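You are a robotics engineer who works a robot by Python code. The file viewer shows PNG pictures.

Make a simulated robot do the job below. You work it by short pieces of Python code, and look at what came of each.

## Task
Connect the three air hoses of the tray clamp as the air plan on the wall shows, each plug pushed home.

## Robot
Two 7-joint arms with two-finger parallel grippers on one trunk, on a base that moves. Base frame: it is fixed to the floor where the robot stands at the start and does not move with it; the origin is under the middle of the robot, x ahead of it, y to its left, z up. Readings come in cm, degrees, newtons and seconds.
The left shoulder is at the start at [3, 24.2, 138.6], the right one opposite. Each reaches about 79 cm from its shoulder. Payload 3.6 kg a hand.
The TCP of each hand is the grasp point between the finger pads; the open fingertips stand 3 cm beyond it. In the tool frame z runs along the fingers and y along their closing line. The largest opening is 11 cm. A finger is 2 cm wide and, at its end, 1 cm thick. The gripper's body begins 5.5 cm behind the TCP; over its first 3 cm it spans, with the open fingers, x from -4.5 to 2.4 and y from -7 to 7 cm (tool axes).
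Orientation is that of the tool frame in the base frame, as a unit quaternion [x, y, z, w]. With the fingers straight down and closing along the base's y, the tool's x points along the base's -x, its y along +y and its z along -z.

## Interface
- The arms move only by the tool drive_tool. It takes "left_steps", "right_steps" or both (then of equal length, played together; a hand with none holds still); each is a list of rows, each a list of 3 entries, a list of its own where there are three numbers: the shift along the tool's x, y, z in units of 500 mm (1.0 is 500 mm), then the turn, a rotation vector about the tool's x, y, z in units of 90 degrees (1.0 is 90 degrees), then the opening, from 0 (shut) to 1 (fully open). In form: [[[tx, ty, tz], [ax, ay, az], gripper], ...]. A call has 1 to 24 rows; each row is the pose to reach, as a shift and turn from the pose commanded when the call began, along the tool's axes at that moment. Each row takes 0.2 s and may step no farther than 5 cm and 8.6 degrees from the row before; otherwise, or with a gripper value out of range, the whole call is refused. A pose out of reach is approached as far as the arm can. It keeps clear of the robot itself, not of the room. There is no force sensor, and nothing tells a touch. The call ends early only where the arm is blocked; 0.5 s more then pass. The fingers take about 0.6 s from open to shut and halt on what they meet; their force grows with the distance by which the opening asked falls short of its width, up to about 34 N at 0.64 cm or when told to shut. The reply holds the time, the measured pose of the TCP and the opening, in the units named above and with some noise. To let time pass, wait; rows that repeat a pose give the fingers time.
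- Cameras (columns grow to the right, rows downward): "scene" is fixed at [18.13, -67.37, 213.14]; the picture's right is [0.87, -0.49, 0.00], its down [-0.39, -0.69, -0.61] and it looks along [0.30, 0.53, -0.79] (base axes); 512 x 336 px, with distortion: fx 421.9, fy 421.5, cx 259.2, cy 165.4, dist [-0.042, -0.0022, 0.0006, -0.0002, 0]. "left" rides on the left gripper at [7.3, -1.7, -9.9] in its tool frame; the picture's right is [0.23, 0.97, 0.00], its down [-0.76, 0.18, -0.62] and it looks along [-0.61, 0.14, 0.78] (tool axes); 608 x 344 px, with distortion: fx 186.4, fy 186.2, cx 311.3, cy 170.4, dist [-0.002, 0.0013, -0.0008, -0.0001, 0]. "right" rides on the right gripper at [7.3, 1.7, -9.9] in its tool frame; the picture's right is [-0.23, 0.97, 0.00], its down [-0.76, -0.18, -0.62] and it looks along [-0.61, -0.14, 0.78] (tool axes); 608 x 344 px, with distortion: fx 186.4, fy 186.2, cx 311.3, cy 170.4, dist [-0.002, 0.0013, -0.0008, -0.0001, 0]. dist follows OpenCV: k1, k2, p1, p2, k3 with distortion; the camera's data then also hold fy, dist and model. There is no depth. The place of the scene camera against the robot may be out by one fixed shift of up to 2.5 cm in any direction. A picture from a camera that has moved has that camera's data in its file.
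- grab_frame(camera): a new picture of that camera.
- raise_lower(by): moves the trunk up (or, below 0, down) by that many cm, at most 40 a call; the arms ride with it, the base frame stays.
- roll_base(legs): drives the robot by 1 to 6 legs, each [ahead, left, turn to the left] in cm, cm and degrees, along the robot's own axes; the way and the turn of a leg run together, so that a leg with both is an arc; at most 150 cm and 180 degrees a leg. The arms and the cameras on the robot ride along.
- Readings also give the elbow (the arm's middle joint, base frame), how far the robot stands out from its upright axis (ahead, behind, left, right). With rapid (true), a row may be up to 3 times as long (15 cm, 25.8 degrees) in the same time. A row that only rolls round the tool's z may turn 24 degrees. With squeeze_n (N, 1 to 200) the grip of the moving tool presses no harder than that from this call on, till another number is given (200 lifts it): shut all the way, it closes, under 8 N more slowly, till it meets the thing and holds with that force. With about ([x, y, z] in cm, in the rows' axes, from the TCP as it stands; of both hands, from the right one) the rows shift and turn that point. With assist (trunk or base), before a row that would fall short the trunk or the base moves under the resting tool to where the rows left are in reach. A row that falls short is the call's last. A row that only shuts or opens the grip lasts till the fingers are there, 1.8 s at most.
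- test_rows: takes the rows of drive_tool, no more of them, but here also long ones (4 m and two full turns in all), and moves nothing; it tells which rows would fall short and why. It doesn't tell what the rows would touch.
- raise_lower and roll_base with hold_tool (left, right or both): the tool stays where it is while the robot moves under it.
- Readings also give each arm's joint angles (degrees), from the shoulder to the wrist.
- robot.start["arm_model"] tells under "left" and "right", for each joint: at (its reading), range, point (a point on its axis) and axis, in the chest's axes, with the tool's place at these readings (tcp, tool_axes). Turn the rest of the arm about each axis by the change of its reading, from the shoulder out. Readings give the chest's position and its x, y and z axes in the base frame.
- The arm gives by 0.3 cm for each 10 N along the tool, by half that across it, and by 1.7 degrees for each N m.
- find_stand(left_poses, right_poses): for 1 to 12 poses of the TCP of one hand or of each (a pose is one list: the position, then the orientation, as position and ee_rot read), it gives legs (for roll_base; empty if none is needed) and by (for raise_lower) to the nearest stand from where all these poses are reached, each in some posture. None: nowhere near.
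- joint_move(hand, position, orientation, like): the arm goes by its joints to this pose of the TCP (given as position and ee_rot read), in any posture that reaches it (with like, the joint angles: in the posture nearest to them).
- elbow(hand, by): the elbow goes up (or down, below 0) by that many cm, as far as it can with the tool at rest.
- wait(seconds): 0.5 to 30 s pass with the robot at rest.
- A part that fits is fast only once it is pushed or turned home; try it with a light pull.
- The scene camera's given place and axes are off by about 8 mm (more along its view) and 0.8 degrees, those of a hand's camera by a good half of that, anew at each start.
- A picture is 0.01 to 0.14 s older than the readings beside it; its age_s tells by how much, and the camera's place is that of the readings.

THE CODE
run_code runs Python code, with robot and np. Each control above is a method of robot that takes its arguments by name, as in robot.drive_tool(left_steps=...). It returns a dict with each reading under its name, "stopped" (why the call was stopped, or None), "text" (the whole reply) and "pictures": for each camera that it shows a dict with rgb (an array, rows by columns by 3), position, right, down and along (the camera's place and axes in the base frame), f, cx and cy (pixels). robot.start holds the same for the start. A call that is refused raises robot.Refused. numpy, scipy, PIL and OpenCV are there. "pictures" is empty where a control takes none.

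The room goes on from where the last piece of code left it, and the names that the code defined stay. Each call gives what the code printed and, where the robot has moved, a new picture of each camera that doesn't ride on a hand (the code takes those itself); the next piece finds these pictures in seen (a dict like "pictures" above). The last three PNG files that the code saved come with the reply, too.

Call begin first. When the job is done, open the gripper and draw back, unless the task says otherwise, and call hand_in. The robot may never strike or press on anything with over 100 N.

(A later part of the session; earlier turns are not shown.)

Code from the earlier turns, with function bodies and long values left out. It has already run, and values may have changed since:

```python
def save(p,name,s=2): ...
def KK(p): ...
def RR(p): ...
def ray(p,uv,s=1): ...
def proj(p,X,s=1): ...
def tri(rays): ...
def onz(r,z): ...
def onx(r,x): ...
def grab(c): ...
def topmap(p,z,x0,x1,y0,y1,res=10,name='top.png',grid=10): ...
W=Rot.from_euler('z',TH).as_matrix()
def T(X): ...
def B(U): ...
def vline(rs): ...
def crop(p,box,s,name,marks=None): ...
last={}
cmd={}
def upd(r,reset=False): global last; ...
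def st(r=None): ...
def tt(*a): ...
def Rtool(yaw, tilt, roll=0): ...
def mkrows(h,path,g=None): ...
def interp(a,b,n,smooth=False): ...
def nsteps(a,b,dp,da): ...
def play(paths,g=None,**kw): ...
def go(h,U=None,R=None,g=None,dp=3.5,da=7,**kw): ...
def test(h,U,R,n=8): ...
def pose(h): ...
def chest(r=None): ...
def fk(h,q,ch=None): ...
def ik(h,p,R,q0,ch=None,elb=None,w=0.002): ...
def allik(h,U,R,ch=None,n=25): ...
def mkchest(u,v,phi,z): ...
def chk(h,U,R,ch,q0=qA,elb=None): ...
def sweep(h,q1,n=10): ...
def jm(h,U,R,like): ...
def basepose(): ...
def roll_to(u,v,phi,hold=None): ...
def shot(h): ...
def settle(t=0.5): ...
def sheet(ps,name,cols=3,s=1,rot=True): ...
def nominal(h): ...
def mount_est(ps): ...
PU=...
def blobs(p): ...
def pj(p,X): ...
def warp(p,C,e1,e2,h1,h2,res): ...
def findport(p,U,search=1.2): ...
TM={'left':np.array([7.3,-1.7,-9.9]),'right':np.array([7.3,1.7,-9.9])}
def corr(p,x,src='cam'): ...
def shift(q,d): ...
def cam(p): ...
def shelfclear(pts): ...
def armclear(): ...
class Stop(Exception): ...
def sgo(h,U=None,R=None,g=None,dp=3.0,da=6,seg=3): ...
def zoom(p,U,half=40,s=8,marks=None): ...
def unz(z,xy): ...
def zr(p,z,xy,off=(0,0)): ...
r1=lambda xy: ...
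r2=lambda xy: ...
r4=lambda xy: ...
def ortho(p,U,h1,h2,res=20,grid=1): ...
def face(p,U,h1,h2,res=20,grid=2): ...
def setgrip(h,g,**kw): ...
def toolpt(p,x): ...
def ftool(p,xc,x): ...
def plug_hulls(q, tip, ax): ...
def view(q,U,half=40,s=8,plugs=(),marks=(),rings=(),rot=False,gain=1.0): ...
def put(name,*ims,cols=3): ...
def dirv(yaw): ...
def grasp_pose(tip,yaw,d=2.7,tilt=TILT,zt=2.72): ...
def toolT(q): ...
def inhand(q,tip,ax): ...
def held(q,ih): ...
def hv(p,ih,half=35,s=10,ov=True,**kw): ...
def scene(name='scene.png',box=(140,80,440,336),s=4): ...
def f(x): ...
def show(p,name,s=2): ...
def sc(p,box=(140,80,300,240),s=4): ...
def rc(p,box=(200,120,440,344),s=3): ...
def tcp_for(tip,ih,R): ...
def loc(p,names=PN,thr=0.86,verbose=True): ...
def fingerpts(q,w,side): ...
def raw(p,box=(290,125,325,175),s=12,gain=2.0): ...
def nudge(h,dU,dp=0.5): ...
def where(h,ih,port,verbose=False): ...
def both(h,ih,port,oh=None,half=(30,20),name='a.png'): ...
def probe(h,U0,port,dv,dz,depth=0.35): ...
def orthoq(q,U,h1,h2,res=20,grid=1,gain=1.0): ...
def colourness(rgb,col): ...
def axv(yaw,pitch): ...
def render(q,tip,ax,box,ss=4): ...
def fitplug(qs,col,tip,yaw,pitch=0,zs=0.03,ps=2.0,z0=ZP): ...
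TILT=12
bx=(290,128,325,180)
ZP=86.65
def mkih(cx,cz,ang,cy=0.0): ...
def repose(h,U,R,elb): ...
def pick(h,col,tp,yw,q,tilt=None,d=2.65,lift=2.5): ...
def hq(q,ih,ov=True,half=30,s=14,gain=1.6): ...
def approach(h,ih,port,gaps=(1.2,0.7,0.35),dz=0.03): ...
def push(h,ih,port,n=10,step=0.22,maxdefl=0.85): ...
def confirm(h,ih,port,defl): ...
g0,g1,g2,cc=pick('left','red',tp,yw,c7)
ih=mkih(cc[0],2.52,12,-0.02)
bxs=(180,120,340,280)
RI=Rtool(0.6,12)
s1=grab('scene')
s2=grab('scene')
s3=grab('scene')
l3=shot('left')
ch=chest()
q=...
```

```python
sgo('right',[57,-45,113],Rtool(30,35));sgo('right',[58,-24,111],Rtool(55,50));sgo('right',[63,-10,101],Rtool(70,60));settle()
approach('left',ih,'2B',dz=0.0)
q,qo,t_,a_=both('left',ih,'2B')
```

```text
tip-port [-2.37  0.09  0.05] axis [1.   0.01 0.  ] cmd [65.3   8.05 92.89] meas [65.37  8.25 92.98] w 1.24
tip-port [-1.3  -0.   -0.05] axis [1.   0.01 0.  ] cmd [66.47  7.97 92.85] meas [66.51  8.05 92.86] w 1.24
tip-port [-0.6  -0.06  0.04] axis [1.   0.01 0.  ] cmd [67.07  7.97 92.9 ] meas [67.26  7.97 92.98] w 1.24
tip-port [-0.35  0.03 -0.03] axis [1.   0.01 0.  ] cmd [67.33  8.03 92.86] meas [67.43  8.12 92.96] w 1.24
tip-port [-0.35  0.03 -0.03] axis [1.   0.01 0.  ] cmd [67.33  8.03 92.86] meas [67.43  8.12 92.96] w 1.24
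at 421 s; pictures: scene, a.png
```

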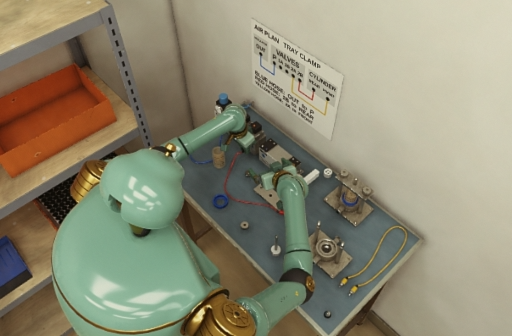

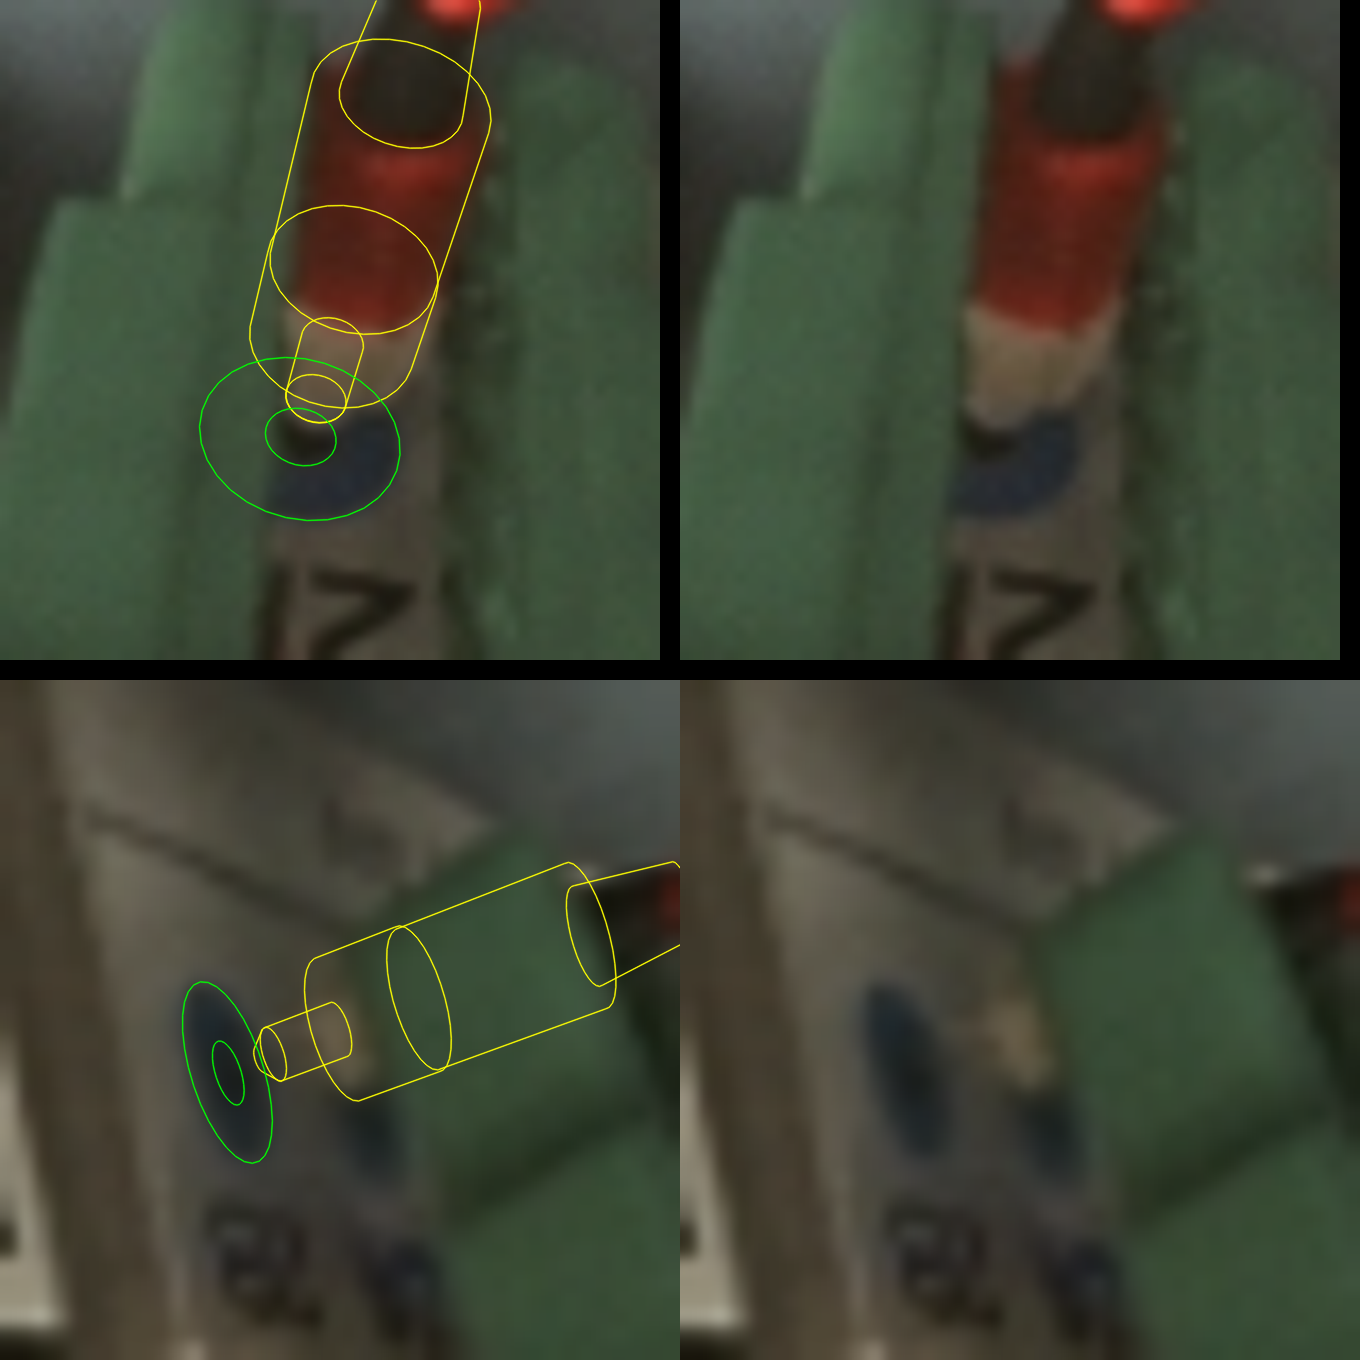

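```python
qs,defl=push('left',ih,'2B')
put('b.png',raw(g2,bx),raw(qs[len(qs)//2],bx),raw(qs[-1],bx),cols=3)
q,qo,t_,a_=both('left',ih,'2B')
ok=(t_-PU['2B'])[0]>0.8 and confirm('left',ih,'2B',defl);print(ok)
```

```text
tip-port [-0.35  0.04 -0.03] axis [1.   0.01 0.  ] cmd [67.33  8.03 92.86] meas [67.43  8.12 92.96] w 1.24
tip-port [-0.21  0.    0.01] axis [1.   0.01 0.  ] cmd [67.55  8.03 92.86] meas [67.54  8.11 92.96] w 1.24
   depth -0.21 defl 0.08
tip-port [ 0.02 -0.04 -0.04] axis [ 1.  0. -0.] cmd [67.77  8.03 92.86] meas [67.88  7.94 92.93] w 1.24
   depth 0.02 defl 0.07
tip-port [ 0.16 -0.03 -0.04] axis [ 1.  0. -0.] cmd [67.99  8.03 92.86] meas [67.93  8.06 92.87] w 1.24
   depth 0.16 defl 0.15
tip-port [ 0.29 -0.04 -0.04] axis [ 1.    0.   -0.01] cmd [68.21  8.03 92.86] meas [67.92  8.06 93.03] w 1.24
   depth 0.29 defl 0.24
tip-port [ 0.37 -0.04 -0.04] axis [ 1.    0.   -0.01] cmd [68.43  8.03 92.86] meas [68.09  8.09 92.89] w 1.24
   depth 0.37 defl 0.39
tip-port [ 0.49 -0.04 -0.05] axis [ 1.    0.   -0.01] cmd [68.65  8.03 92.86] meas [68.3   8.04 92.86] w 1.24
   depth 0.49 defl 0.49
tip-port [ 0.77 -0.04 -0.05] axis [ 1.    0.   -0.01] cmd [68.87  8.03 92.86] meas [68.54  8.01 92.99] w 1.24
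   depth 0.77 defl 0.42
tip-port [ 0.9  -0.04 -0.05] axis [ 1.    0.   -0.01] cmd [69.09  8.03 92.86] meas [68.73  8.05 92.83] w 1.24
   depth 0.90 defl 0.52
SEATED?
tip-port [ 0.9  -0.04 -0.05] axis [ 1.    0.   -0.01] cmd [69.09  8.03 92.86] meas [68.73  8.05 92.83] w 1.24
tip-port [ 0.9  -0.04 -0.05] axis [ 1.    0.   -0.01] cmd [69.34  8.03 92.86] meas [68.74  8.06 92.84] w 1.24
tip-port [ 0.89 -0.02 -0.04] axis [1.   0.01 0.  ] cmd [68.35  8.03 92.86] meas [68.68  8.07 92.78] w 1.22
pushed 0.90 pulled 0.89
True
at 436 s; pictures: scene, b.png, a.png
```

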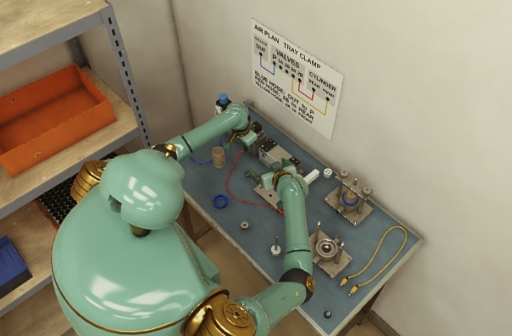

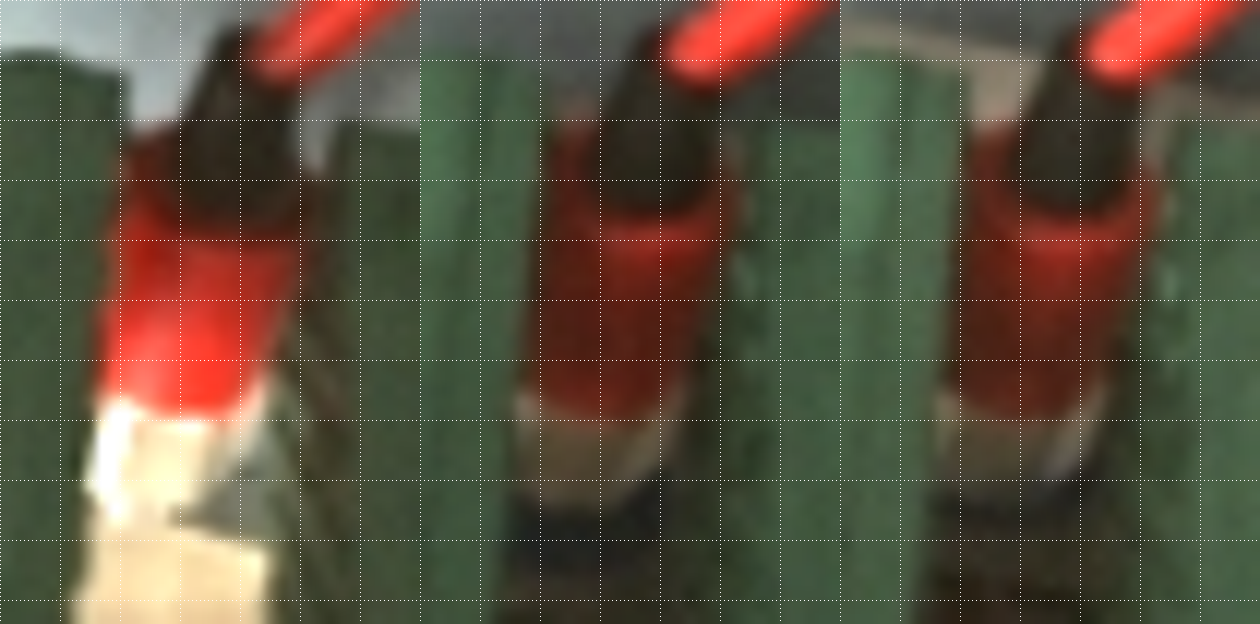

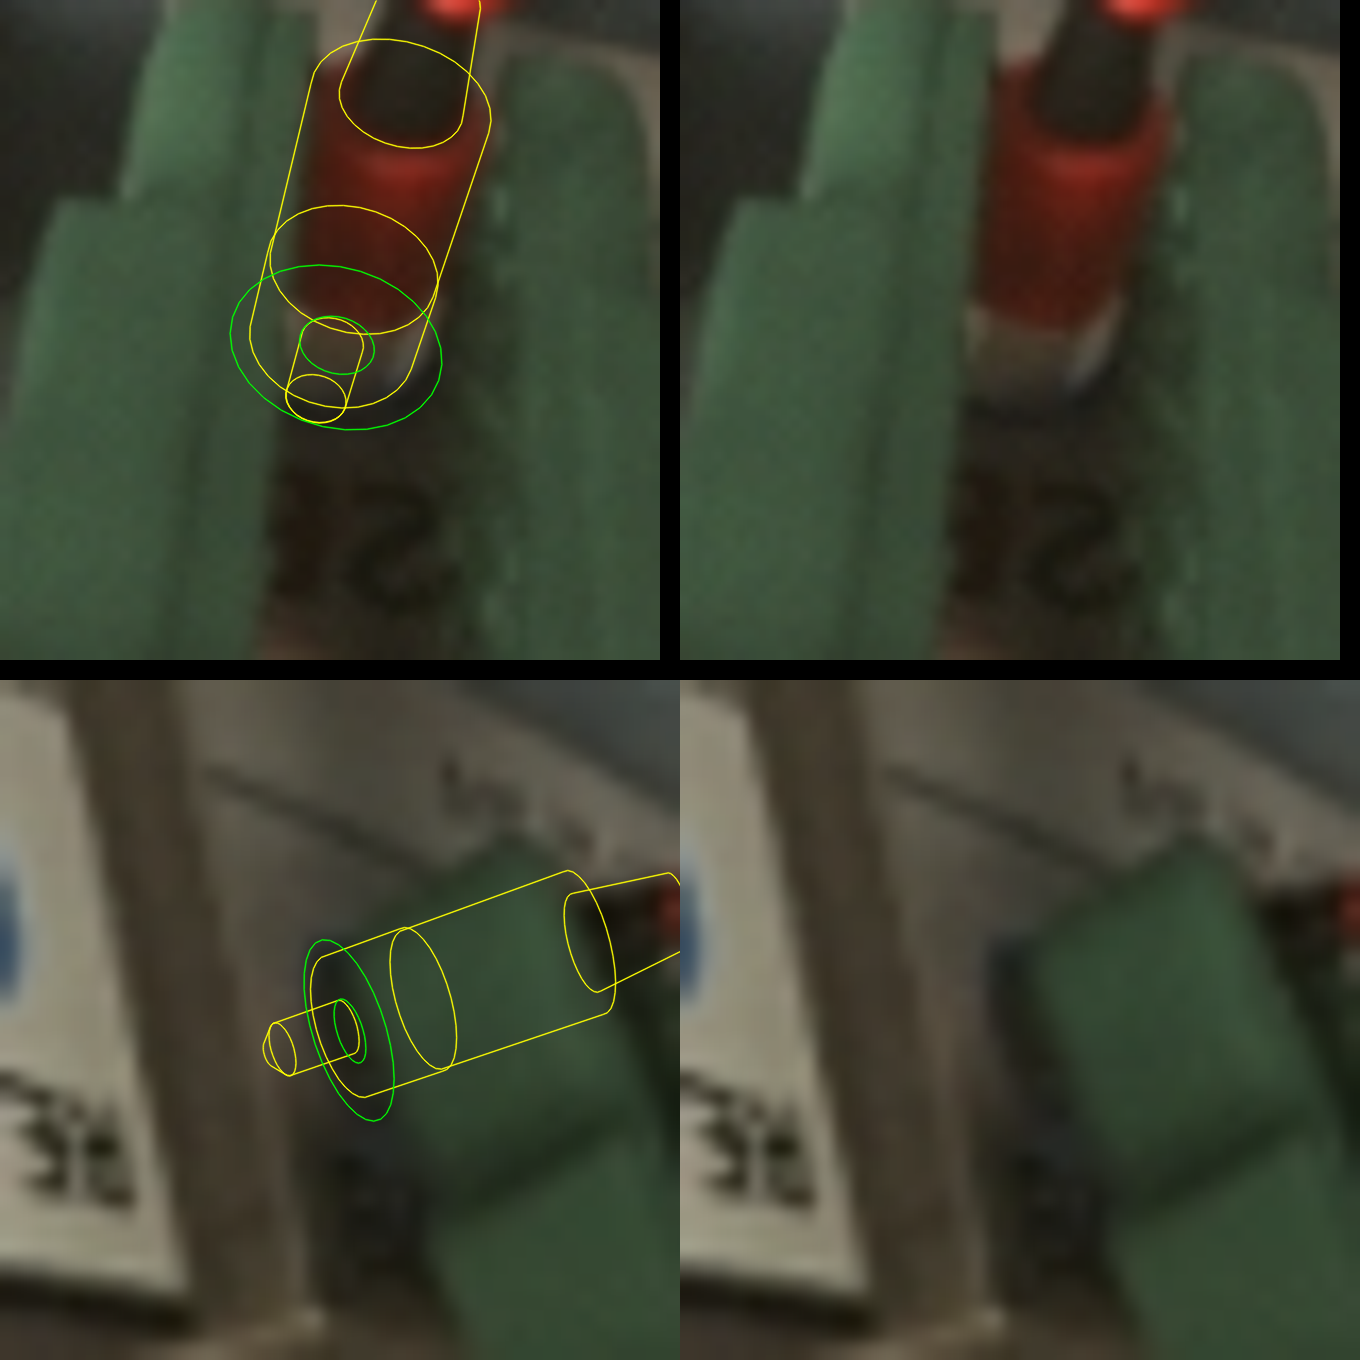

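```python
setgrip('left',0.22); nudge('left',[-1.2,0,3.5],dp=1.0)
sgo('right',[58,-24,111],Rtool(55,50));sgo('right',[57,-45,113],Rtool(30,35));sgo('right',[54,-60,112],Rtool(10,22))
sgo('left',[64,0,102],Rtool(-10,14));sgo('left',[62,-14,99],Rtool(-40,10));sgo('left',[62,-20,96],Rtool(-55,10));settle();c6=cam(shot('left'));st()
put('b.png',orthoq(c6,[58,-17,ZP],10,8,50,1));scene()
```

```text
t 450.0 stopped None base [14.29, -21.38, 13.5] chest [16.77, -20.98, 128.83]
left T [ 62.19 -19.87  96.08] z [ 0.1  -0.14 -0.99] x [-0.57  0.81 -0.17] w 2.38 elb [ 37.59  -0.35 108.77] [50.7, 2.8, -41.3, 72.8, 75.6, -120.5, 26.7]
right T [ 54.15 -60.09 112.04] z [ 0.37  0.07 -0.93] x [-0.91 -0.16 -0.38] w 10.95 elb [ 23.8  -77.57 123.06] [55.1, 72.3, -42.6, 118.1, 105.1, -101.8, 61.4]
at 450 s; pictures: scene, b.png, scene.png
```

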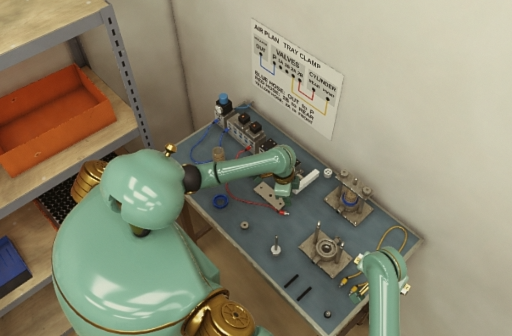

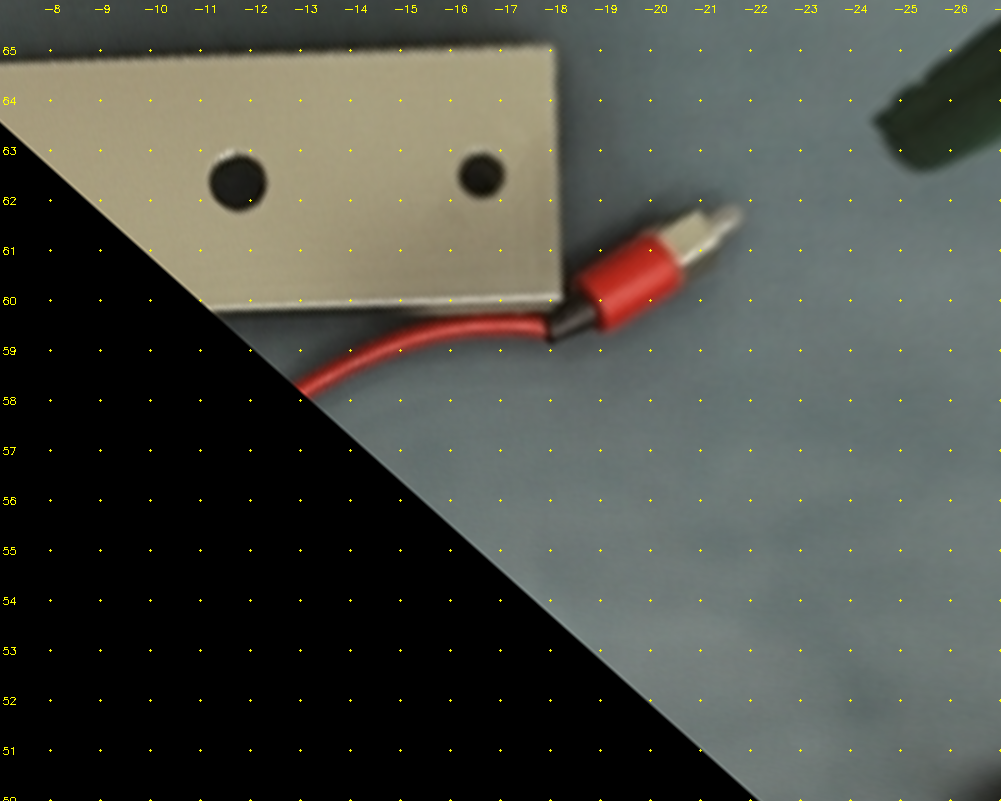

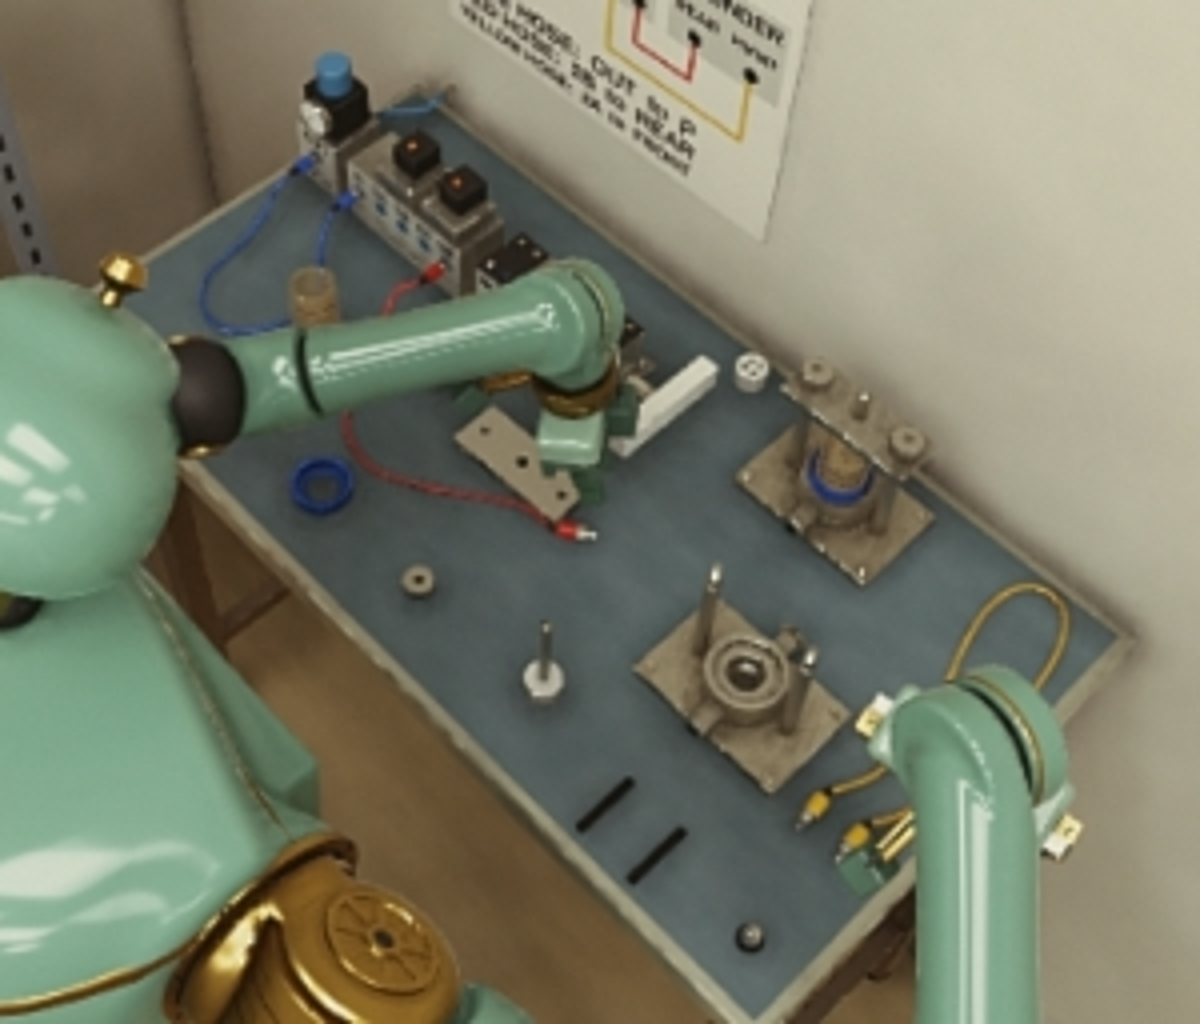

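```python
tp,yw,pt=fitplug([c6],'red',[61.8,-21.85,ZP],-58,ps=0.1,z0=ZP)
U,R=grasp_pose([tp[0],tp[1],ZP],yw,1.5,6,2.4);off=T(cmd['left'][0])-toolT(c6)[0];print(U,off)
setgrip('left',0.19)
sgo('left',U+[0,0,2.2],R,dp=1.2);settle();c7=cam(shot('left'))
tp,yw,pt=fitplug([c7],'red',tp,yw,ps=0.1,z0=ZP);U,R=grasp_pose([tp[0],tp[1],ZP],yw,1.5,6,2.4);off=T(cmd['left'][0])-toolT(c7)[0];off[2]=0
sgo('left',U+off+[0,0,0.12],R,dp=0.6);settle();c8=cam(shot('left'));print(T(cmd['left'][0]),T(last['left_position']))
print(setgrip('left',0.0,squeeze_n=15))
sgo('left',U+off+[-0.3,-2.7,0.15],Rtool(-66,6),dp=0.5);settle()
setgrip('left',0.16);setgrip('left',0.25,squeeze_n=200);settle(1)
nudge('left',[0,0.8,3],dp=1.0);settle();c9=cam(shot('left'))
put('b.png',orthoq(c8,[60,-20,ZP],7,6,50,1),orthoq(c9,[60,-20,ZP],7,6,50,1))
```

```text
fit tip [ 61.68 -21.64  86.65] centre [ 60.28 -19.39  86.65] yaw -58.2 pitch 0.0
[ 60.76 -20.15  89.04] [-0.08  0.07  0.  ]
fit tip [ 61.6  -21.44  86.63] centre [ 60.25 -19.16  86.63] yaw -59.2 pitch -0.0
[ 60.73 -20.17  89.16] [ 60.77 -20.05  89.23]
1.32
at 462 s; pictures: scene, b.png
```

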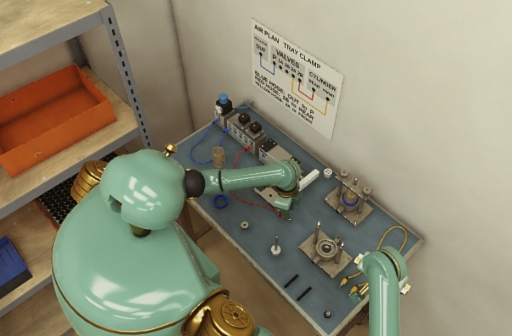

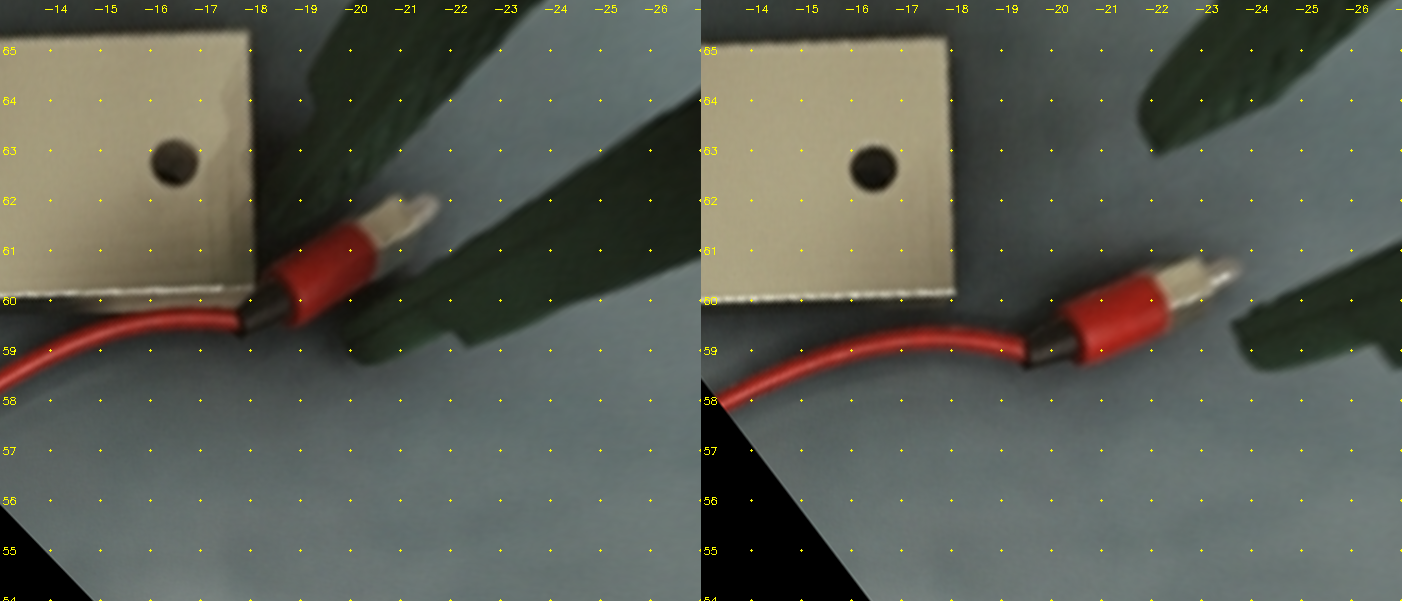

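```python
tp,yw,pt=fitplug([c9],'red',[60.7,-23.6,ZP],-66,ps=0.1,z0=ZP)
U,R=grasp_pose([tp[0],tp[1],ZP],yw,2.65,TILT,2.5)
sgo('left',U+[0,0,2.5],R,dp=1.2,g=0.22);settle();c7=cam(shot('left'))
g0,g1,g2,cc=pick('left','red',tp,yw,c7)
ih=mkih(cc[0],2.52,12,0.0)
put('b.png',raw(g0,bx,gain=1.3),raw(g1,bx,gain=1.3),raw(g2,bx,gain=1.3));put('a.png',hq(g2,ih,gain=1.2),hq(g2,ih,False,gain=1.2))
```

```text
fit tip [ 60.57 -23.53  86.65] centre [ 59.56 -21.08  86.65] yaw -67.6 pitch 0.0
fit tip [ 60.47 -23.55  86.64] centre [ 59.51 -21.08  86.64] yaw -68.6 pitch 0.0
cmd z 89.00972592715145 cam z 89.18465281749671 meas 89.08
fit tip [ 60.62 -23.64  86.64] centre [ 59.59 -21.2   86.64] yaw -67.1 pitch 0.0
centre in tool [-0.1  -0.1   2.62] [-0.98  0.02  0.21]
width 1.17 1.16
at 469 s; pictures: scene, b.png, a.png
```

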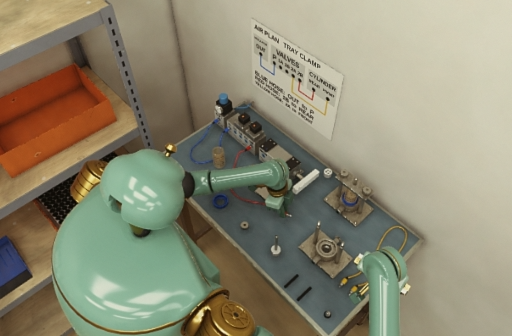

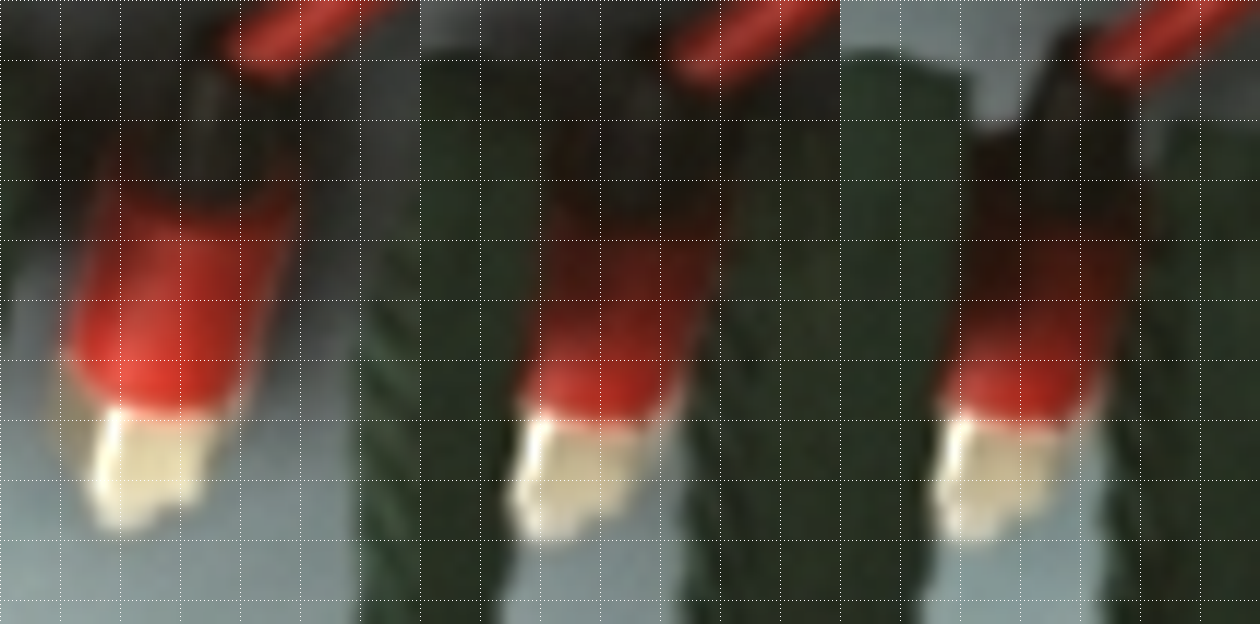

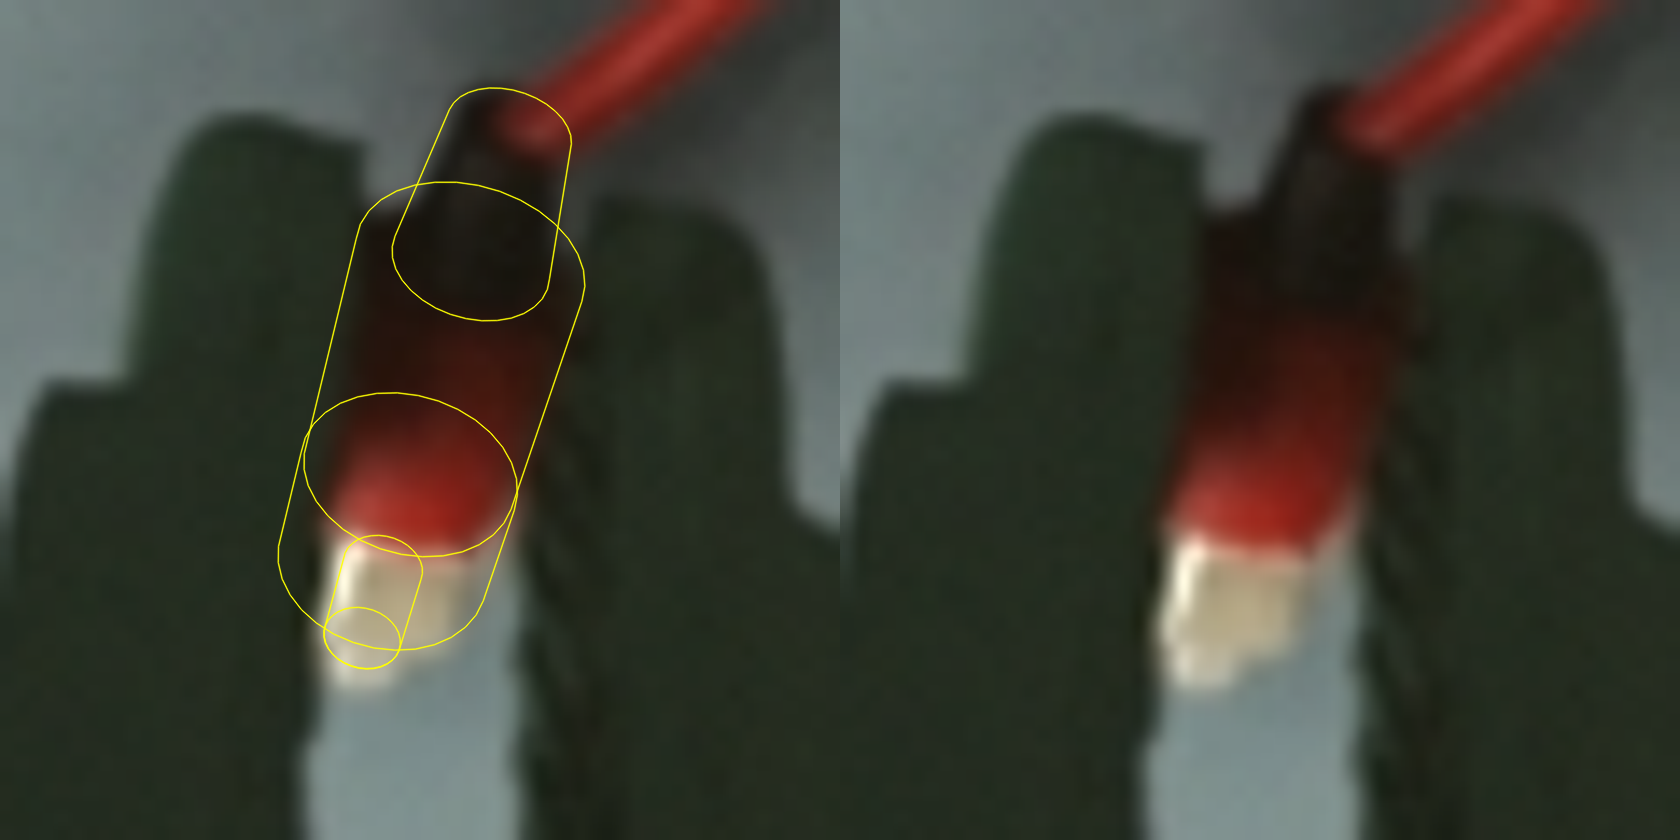

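```python
ih=mkih(-0.13,2.5,9.3,0.02);RI=Rtool(0.6,9.8)
sgo('left',[59,-17,98],Rtool(-50,12),dp=1.2,da=4)
sgo('left',[61,-6,99],Rtool(-15,12),dp=1.2,da=4);settle();s1=grab('scene')
sgo('left',[64,1,96],RI,dp=1.2,da=4)
sgo('left',tcp_for(PU['REAR']-[2.5,0,0],ih,RI),RI,dp=1.0,da=3);settle();s2=grab('scene');l3=shot('left')
sgo('right',[57,-45,113],Rtool(30,35));sgo('right',[58,-26,111],Rtool(55,50));sgo('right',[63,-15,102],Rtool(68,52));settle()
approach('left',ih,'REAR',dz=0.0)
put('b.png',sc(s1,bxs),sc(s2,bxs),l3['rgb'][::-1,::-1]);
q,qo,t_,a_=both('left',ih,'REAR');st()
```

```text
tip-port [-2.39  0.15  0.02] axis [1.   0.   0.01] cmd [65.34  1.42 92.86] meas [65.48  1.62 92.89] w 1.15
tip-port [-1.16 -0.06  0.01] axis [1.   0.   0.01] cmd [66.53  1.27 92.84] meas [66.61  1.4  92.88] w 1.15
tip-port [-0.71  0.04 -0.06] axis [1.   0.   0.01] cmd [66.99  1.34 92.83] meas [66.96  1.36 92.82] w 1.15
tip-port [-0.32 -0.01 -0.  ] axis [1.   0.   0.01] cmd [67.35  1.29 92.88] meas [67.46  1.41 92.93] w 1.15
tip-port [-0.32 -0.01 -0.  ] axis [1.   0.   0.01] cmd [67.35  1.29 92.88] meas [67.46  1.41 92.93] w 1.15
t 489.7 stopped None base [14.29, -21.38, 13.5] chest [16.74, -20.83, 128.72]
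left T [67.46  1.41 92.93] z [ 0.17  0.   -0.99] x [-0.99 -0.   -0.17] w 1.15 elb [ 36.34   8.47 108.93] [48.8, 18.6, -30.1, 65.9, 66.5, -110.5, 53.6]
right T [ 63.06 -15.   101.87] z [ 0.3   0.73 -0.61] x [-0.23 -0.57 -0.79] w 10.95 elb [ 37.77 -49.78 108.69] [52.0, 7.2, -53.0, 78.4, 75.3, -63.1, -3.8]
at 490 s; pictures: scene, b.png, a.png
```

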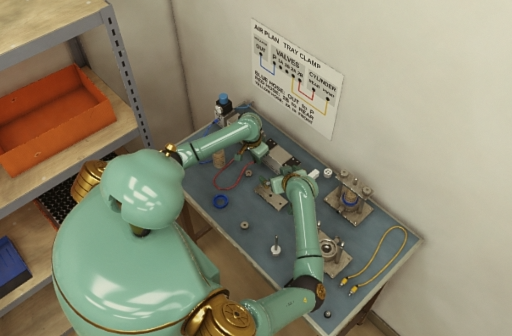

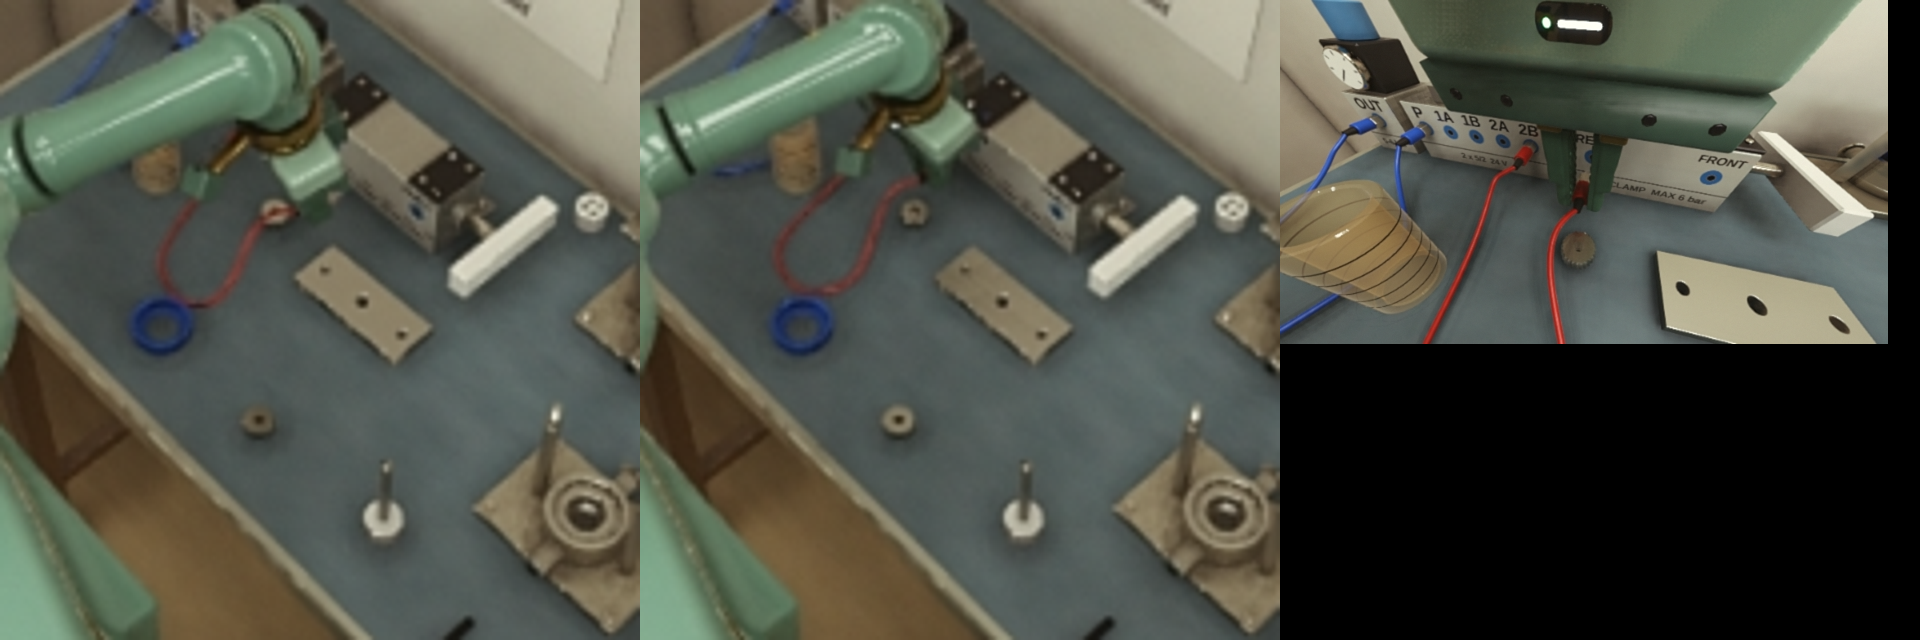

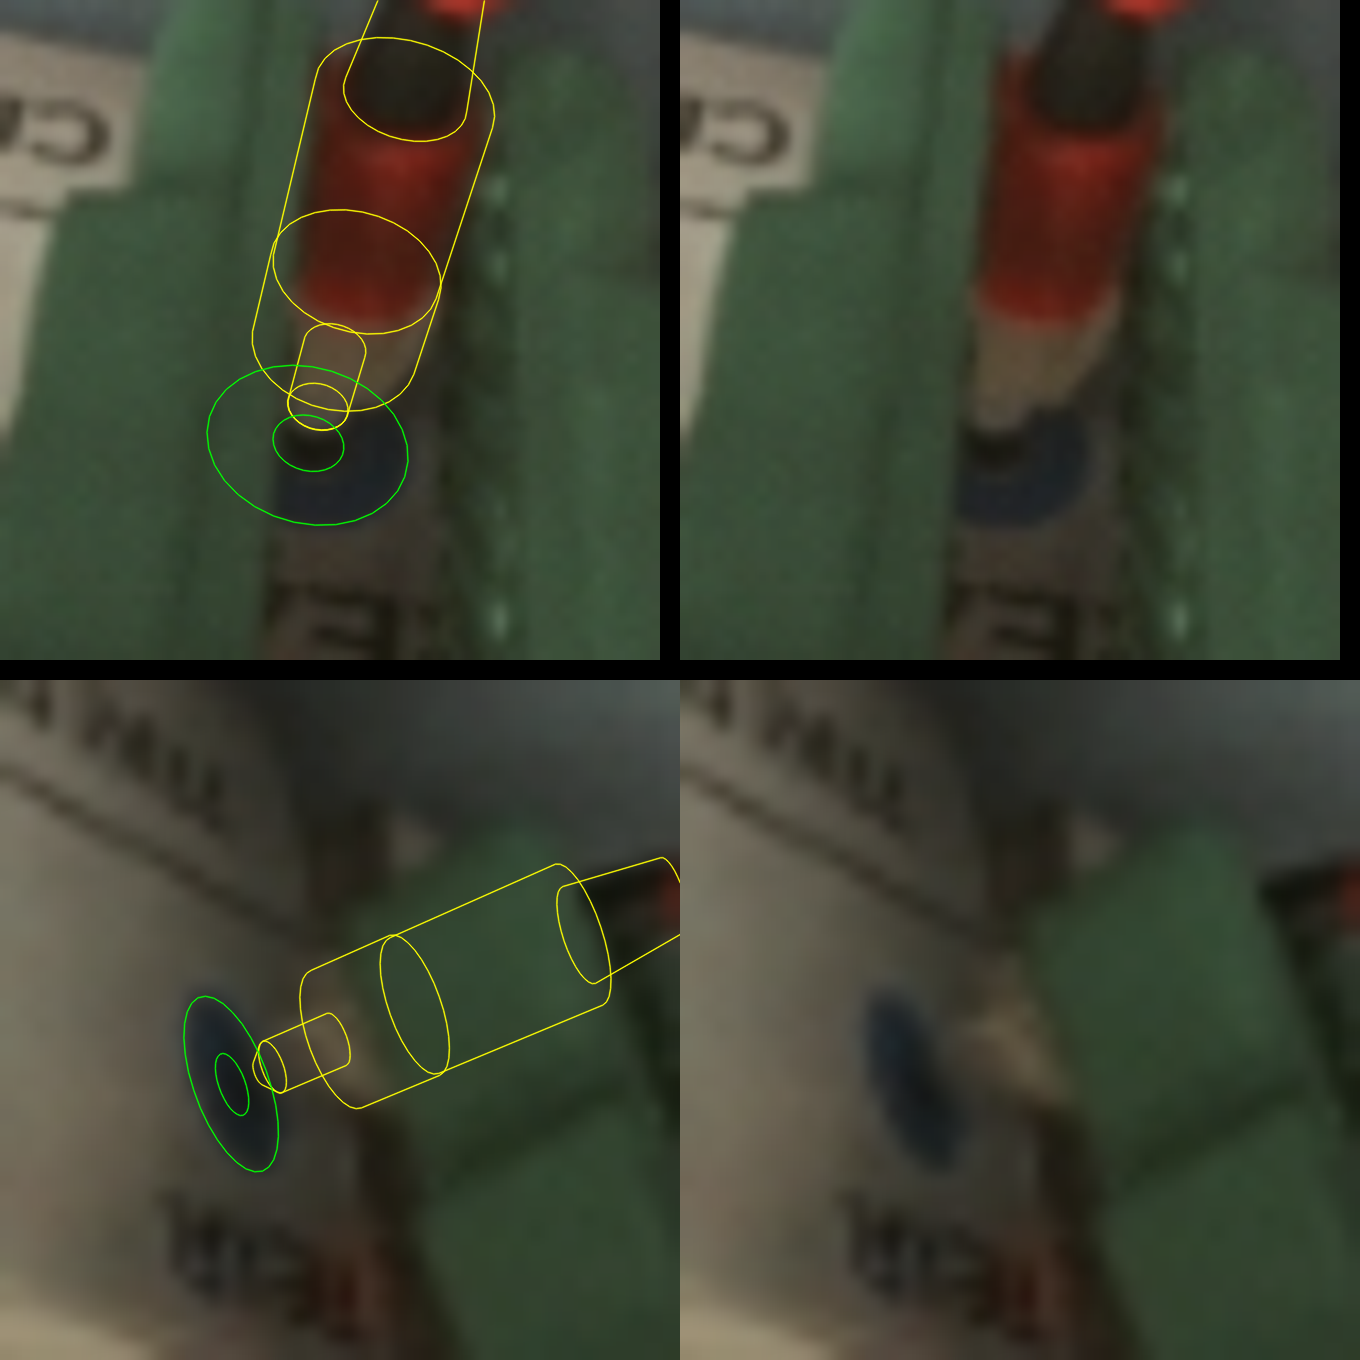

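```python
qs,defl=push('left',ih,'REAR')
put('b.png',raw(g2,bx),raw(qs[len(qs)//2],bx),raw(qs[-1],bx),cols=3)
q,qo,t_,a_=both('left',ih,'REAR')
ok=(t_-PU['REAR'])[0]>0.8 and confirm('left',ih,'REAR',defl);print(ok)
```

```text
tip-port [-0.32 -0.01 -0.  ] axis [1.   0.   0.01] cmd [67.35  1.29 92.88] meas [67.46  1.41 92.93] w 1.15
tip-port [-0.12  0.03  0.04] axis [1.   0.   0.01] cmd [67.57  1.29 92.88] meas [67.6   1.51 92.91] w 1.15
   depth -0.12 defl 0.02
tip-port [0.06 0.04 0.02] axis [1.   0.   0.01] cmd [67.79  1.29 92.88] meas [67.87  1.45 92.91] w 1.15
   depth 0.06 defl 0.05
tip-port [0.21 0.03 0.01] axis [1.   0.01 0.  ] cmd [68.01  1.29 92.88] meas [67.99  1.38 93.03] w 1.15
   depth 0.21 defl 0.13
tip-port [0.32 0.04 0.01] axis [1. 0. 0.] cmd [68.23  1.29 92.88] meas [68.14  1.44 92.89] w 1.15
   depth 0.32 defl 0.24
tip-port [0.44 0.04 0.01] axis [1. 0. 0.] cmd [68.45  1.29 92.88] meas [68.34  1.41 92.95] w 1.15
   depth 0.44 defl 0.34
tip-port [0.51 0.04 0.02] axis [ 1.  0. -0.] cmd [68.67  1.29 92.88] meas [68.38  1.5  92.97] w 1.15
   depth 0.51 defl 0.49
tip-port [0.9  0.03 0.01] axis [ 1.  0. -0.] cmd [68.89  1.29 92.88] meas [68.64  1.46 92.83] w 1.15
   depth 0.90 defl 0.32
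SEATED?
tip-port [0.9  0.03 0.01] axis [ 1.  0. -0.] cmd [68.89  1.29 92.88] meas [68.64  1.46 92.83] w 1.15
tip-port [0.91 0.03 0.01] axis [ 1.  0. -0.] cmd [69.14  1.29 92.88] meas [68.64  1.47 92.84] w 1.15
tip-port [0.89 0.04 0.02] axis [1.   0.01 0.01] cmd [68.36  1.29 92.88] meas [68.6   1.46 92.8 ] w 1.15
pushed 0.91 pulled 0.89
True
at 502 s; pictures: scene, b.png, a.png
```

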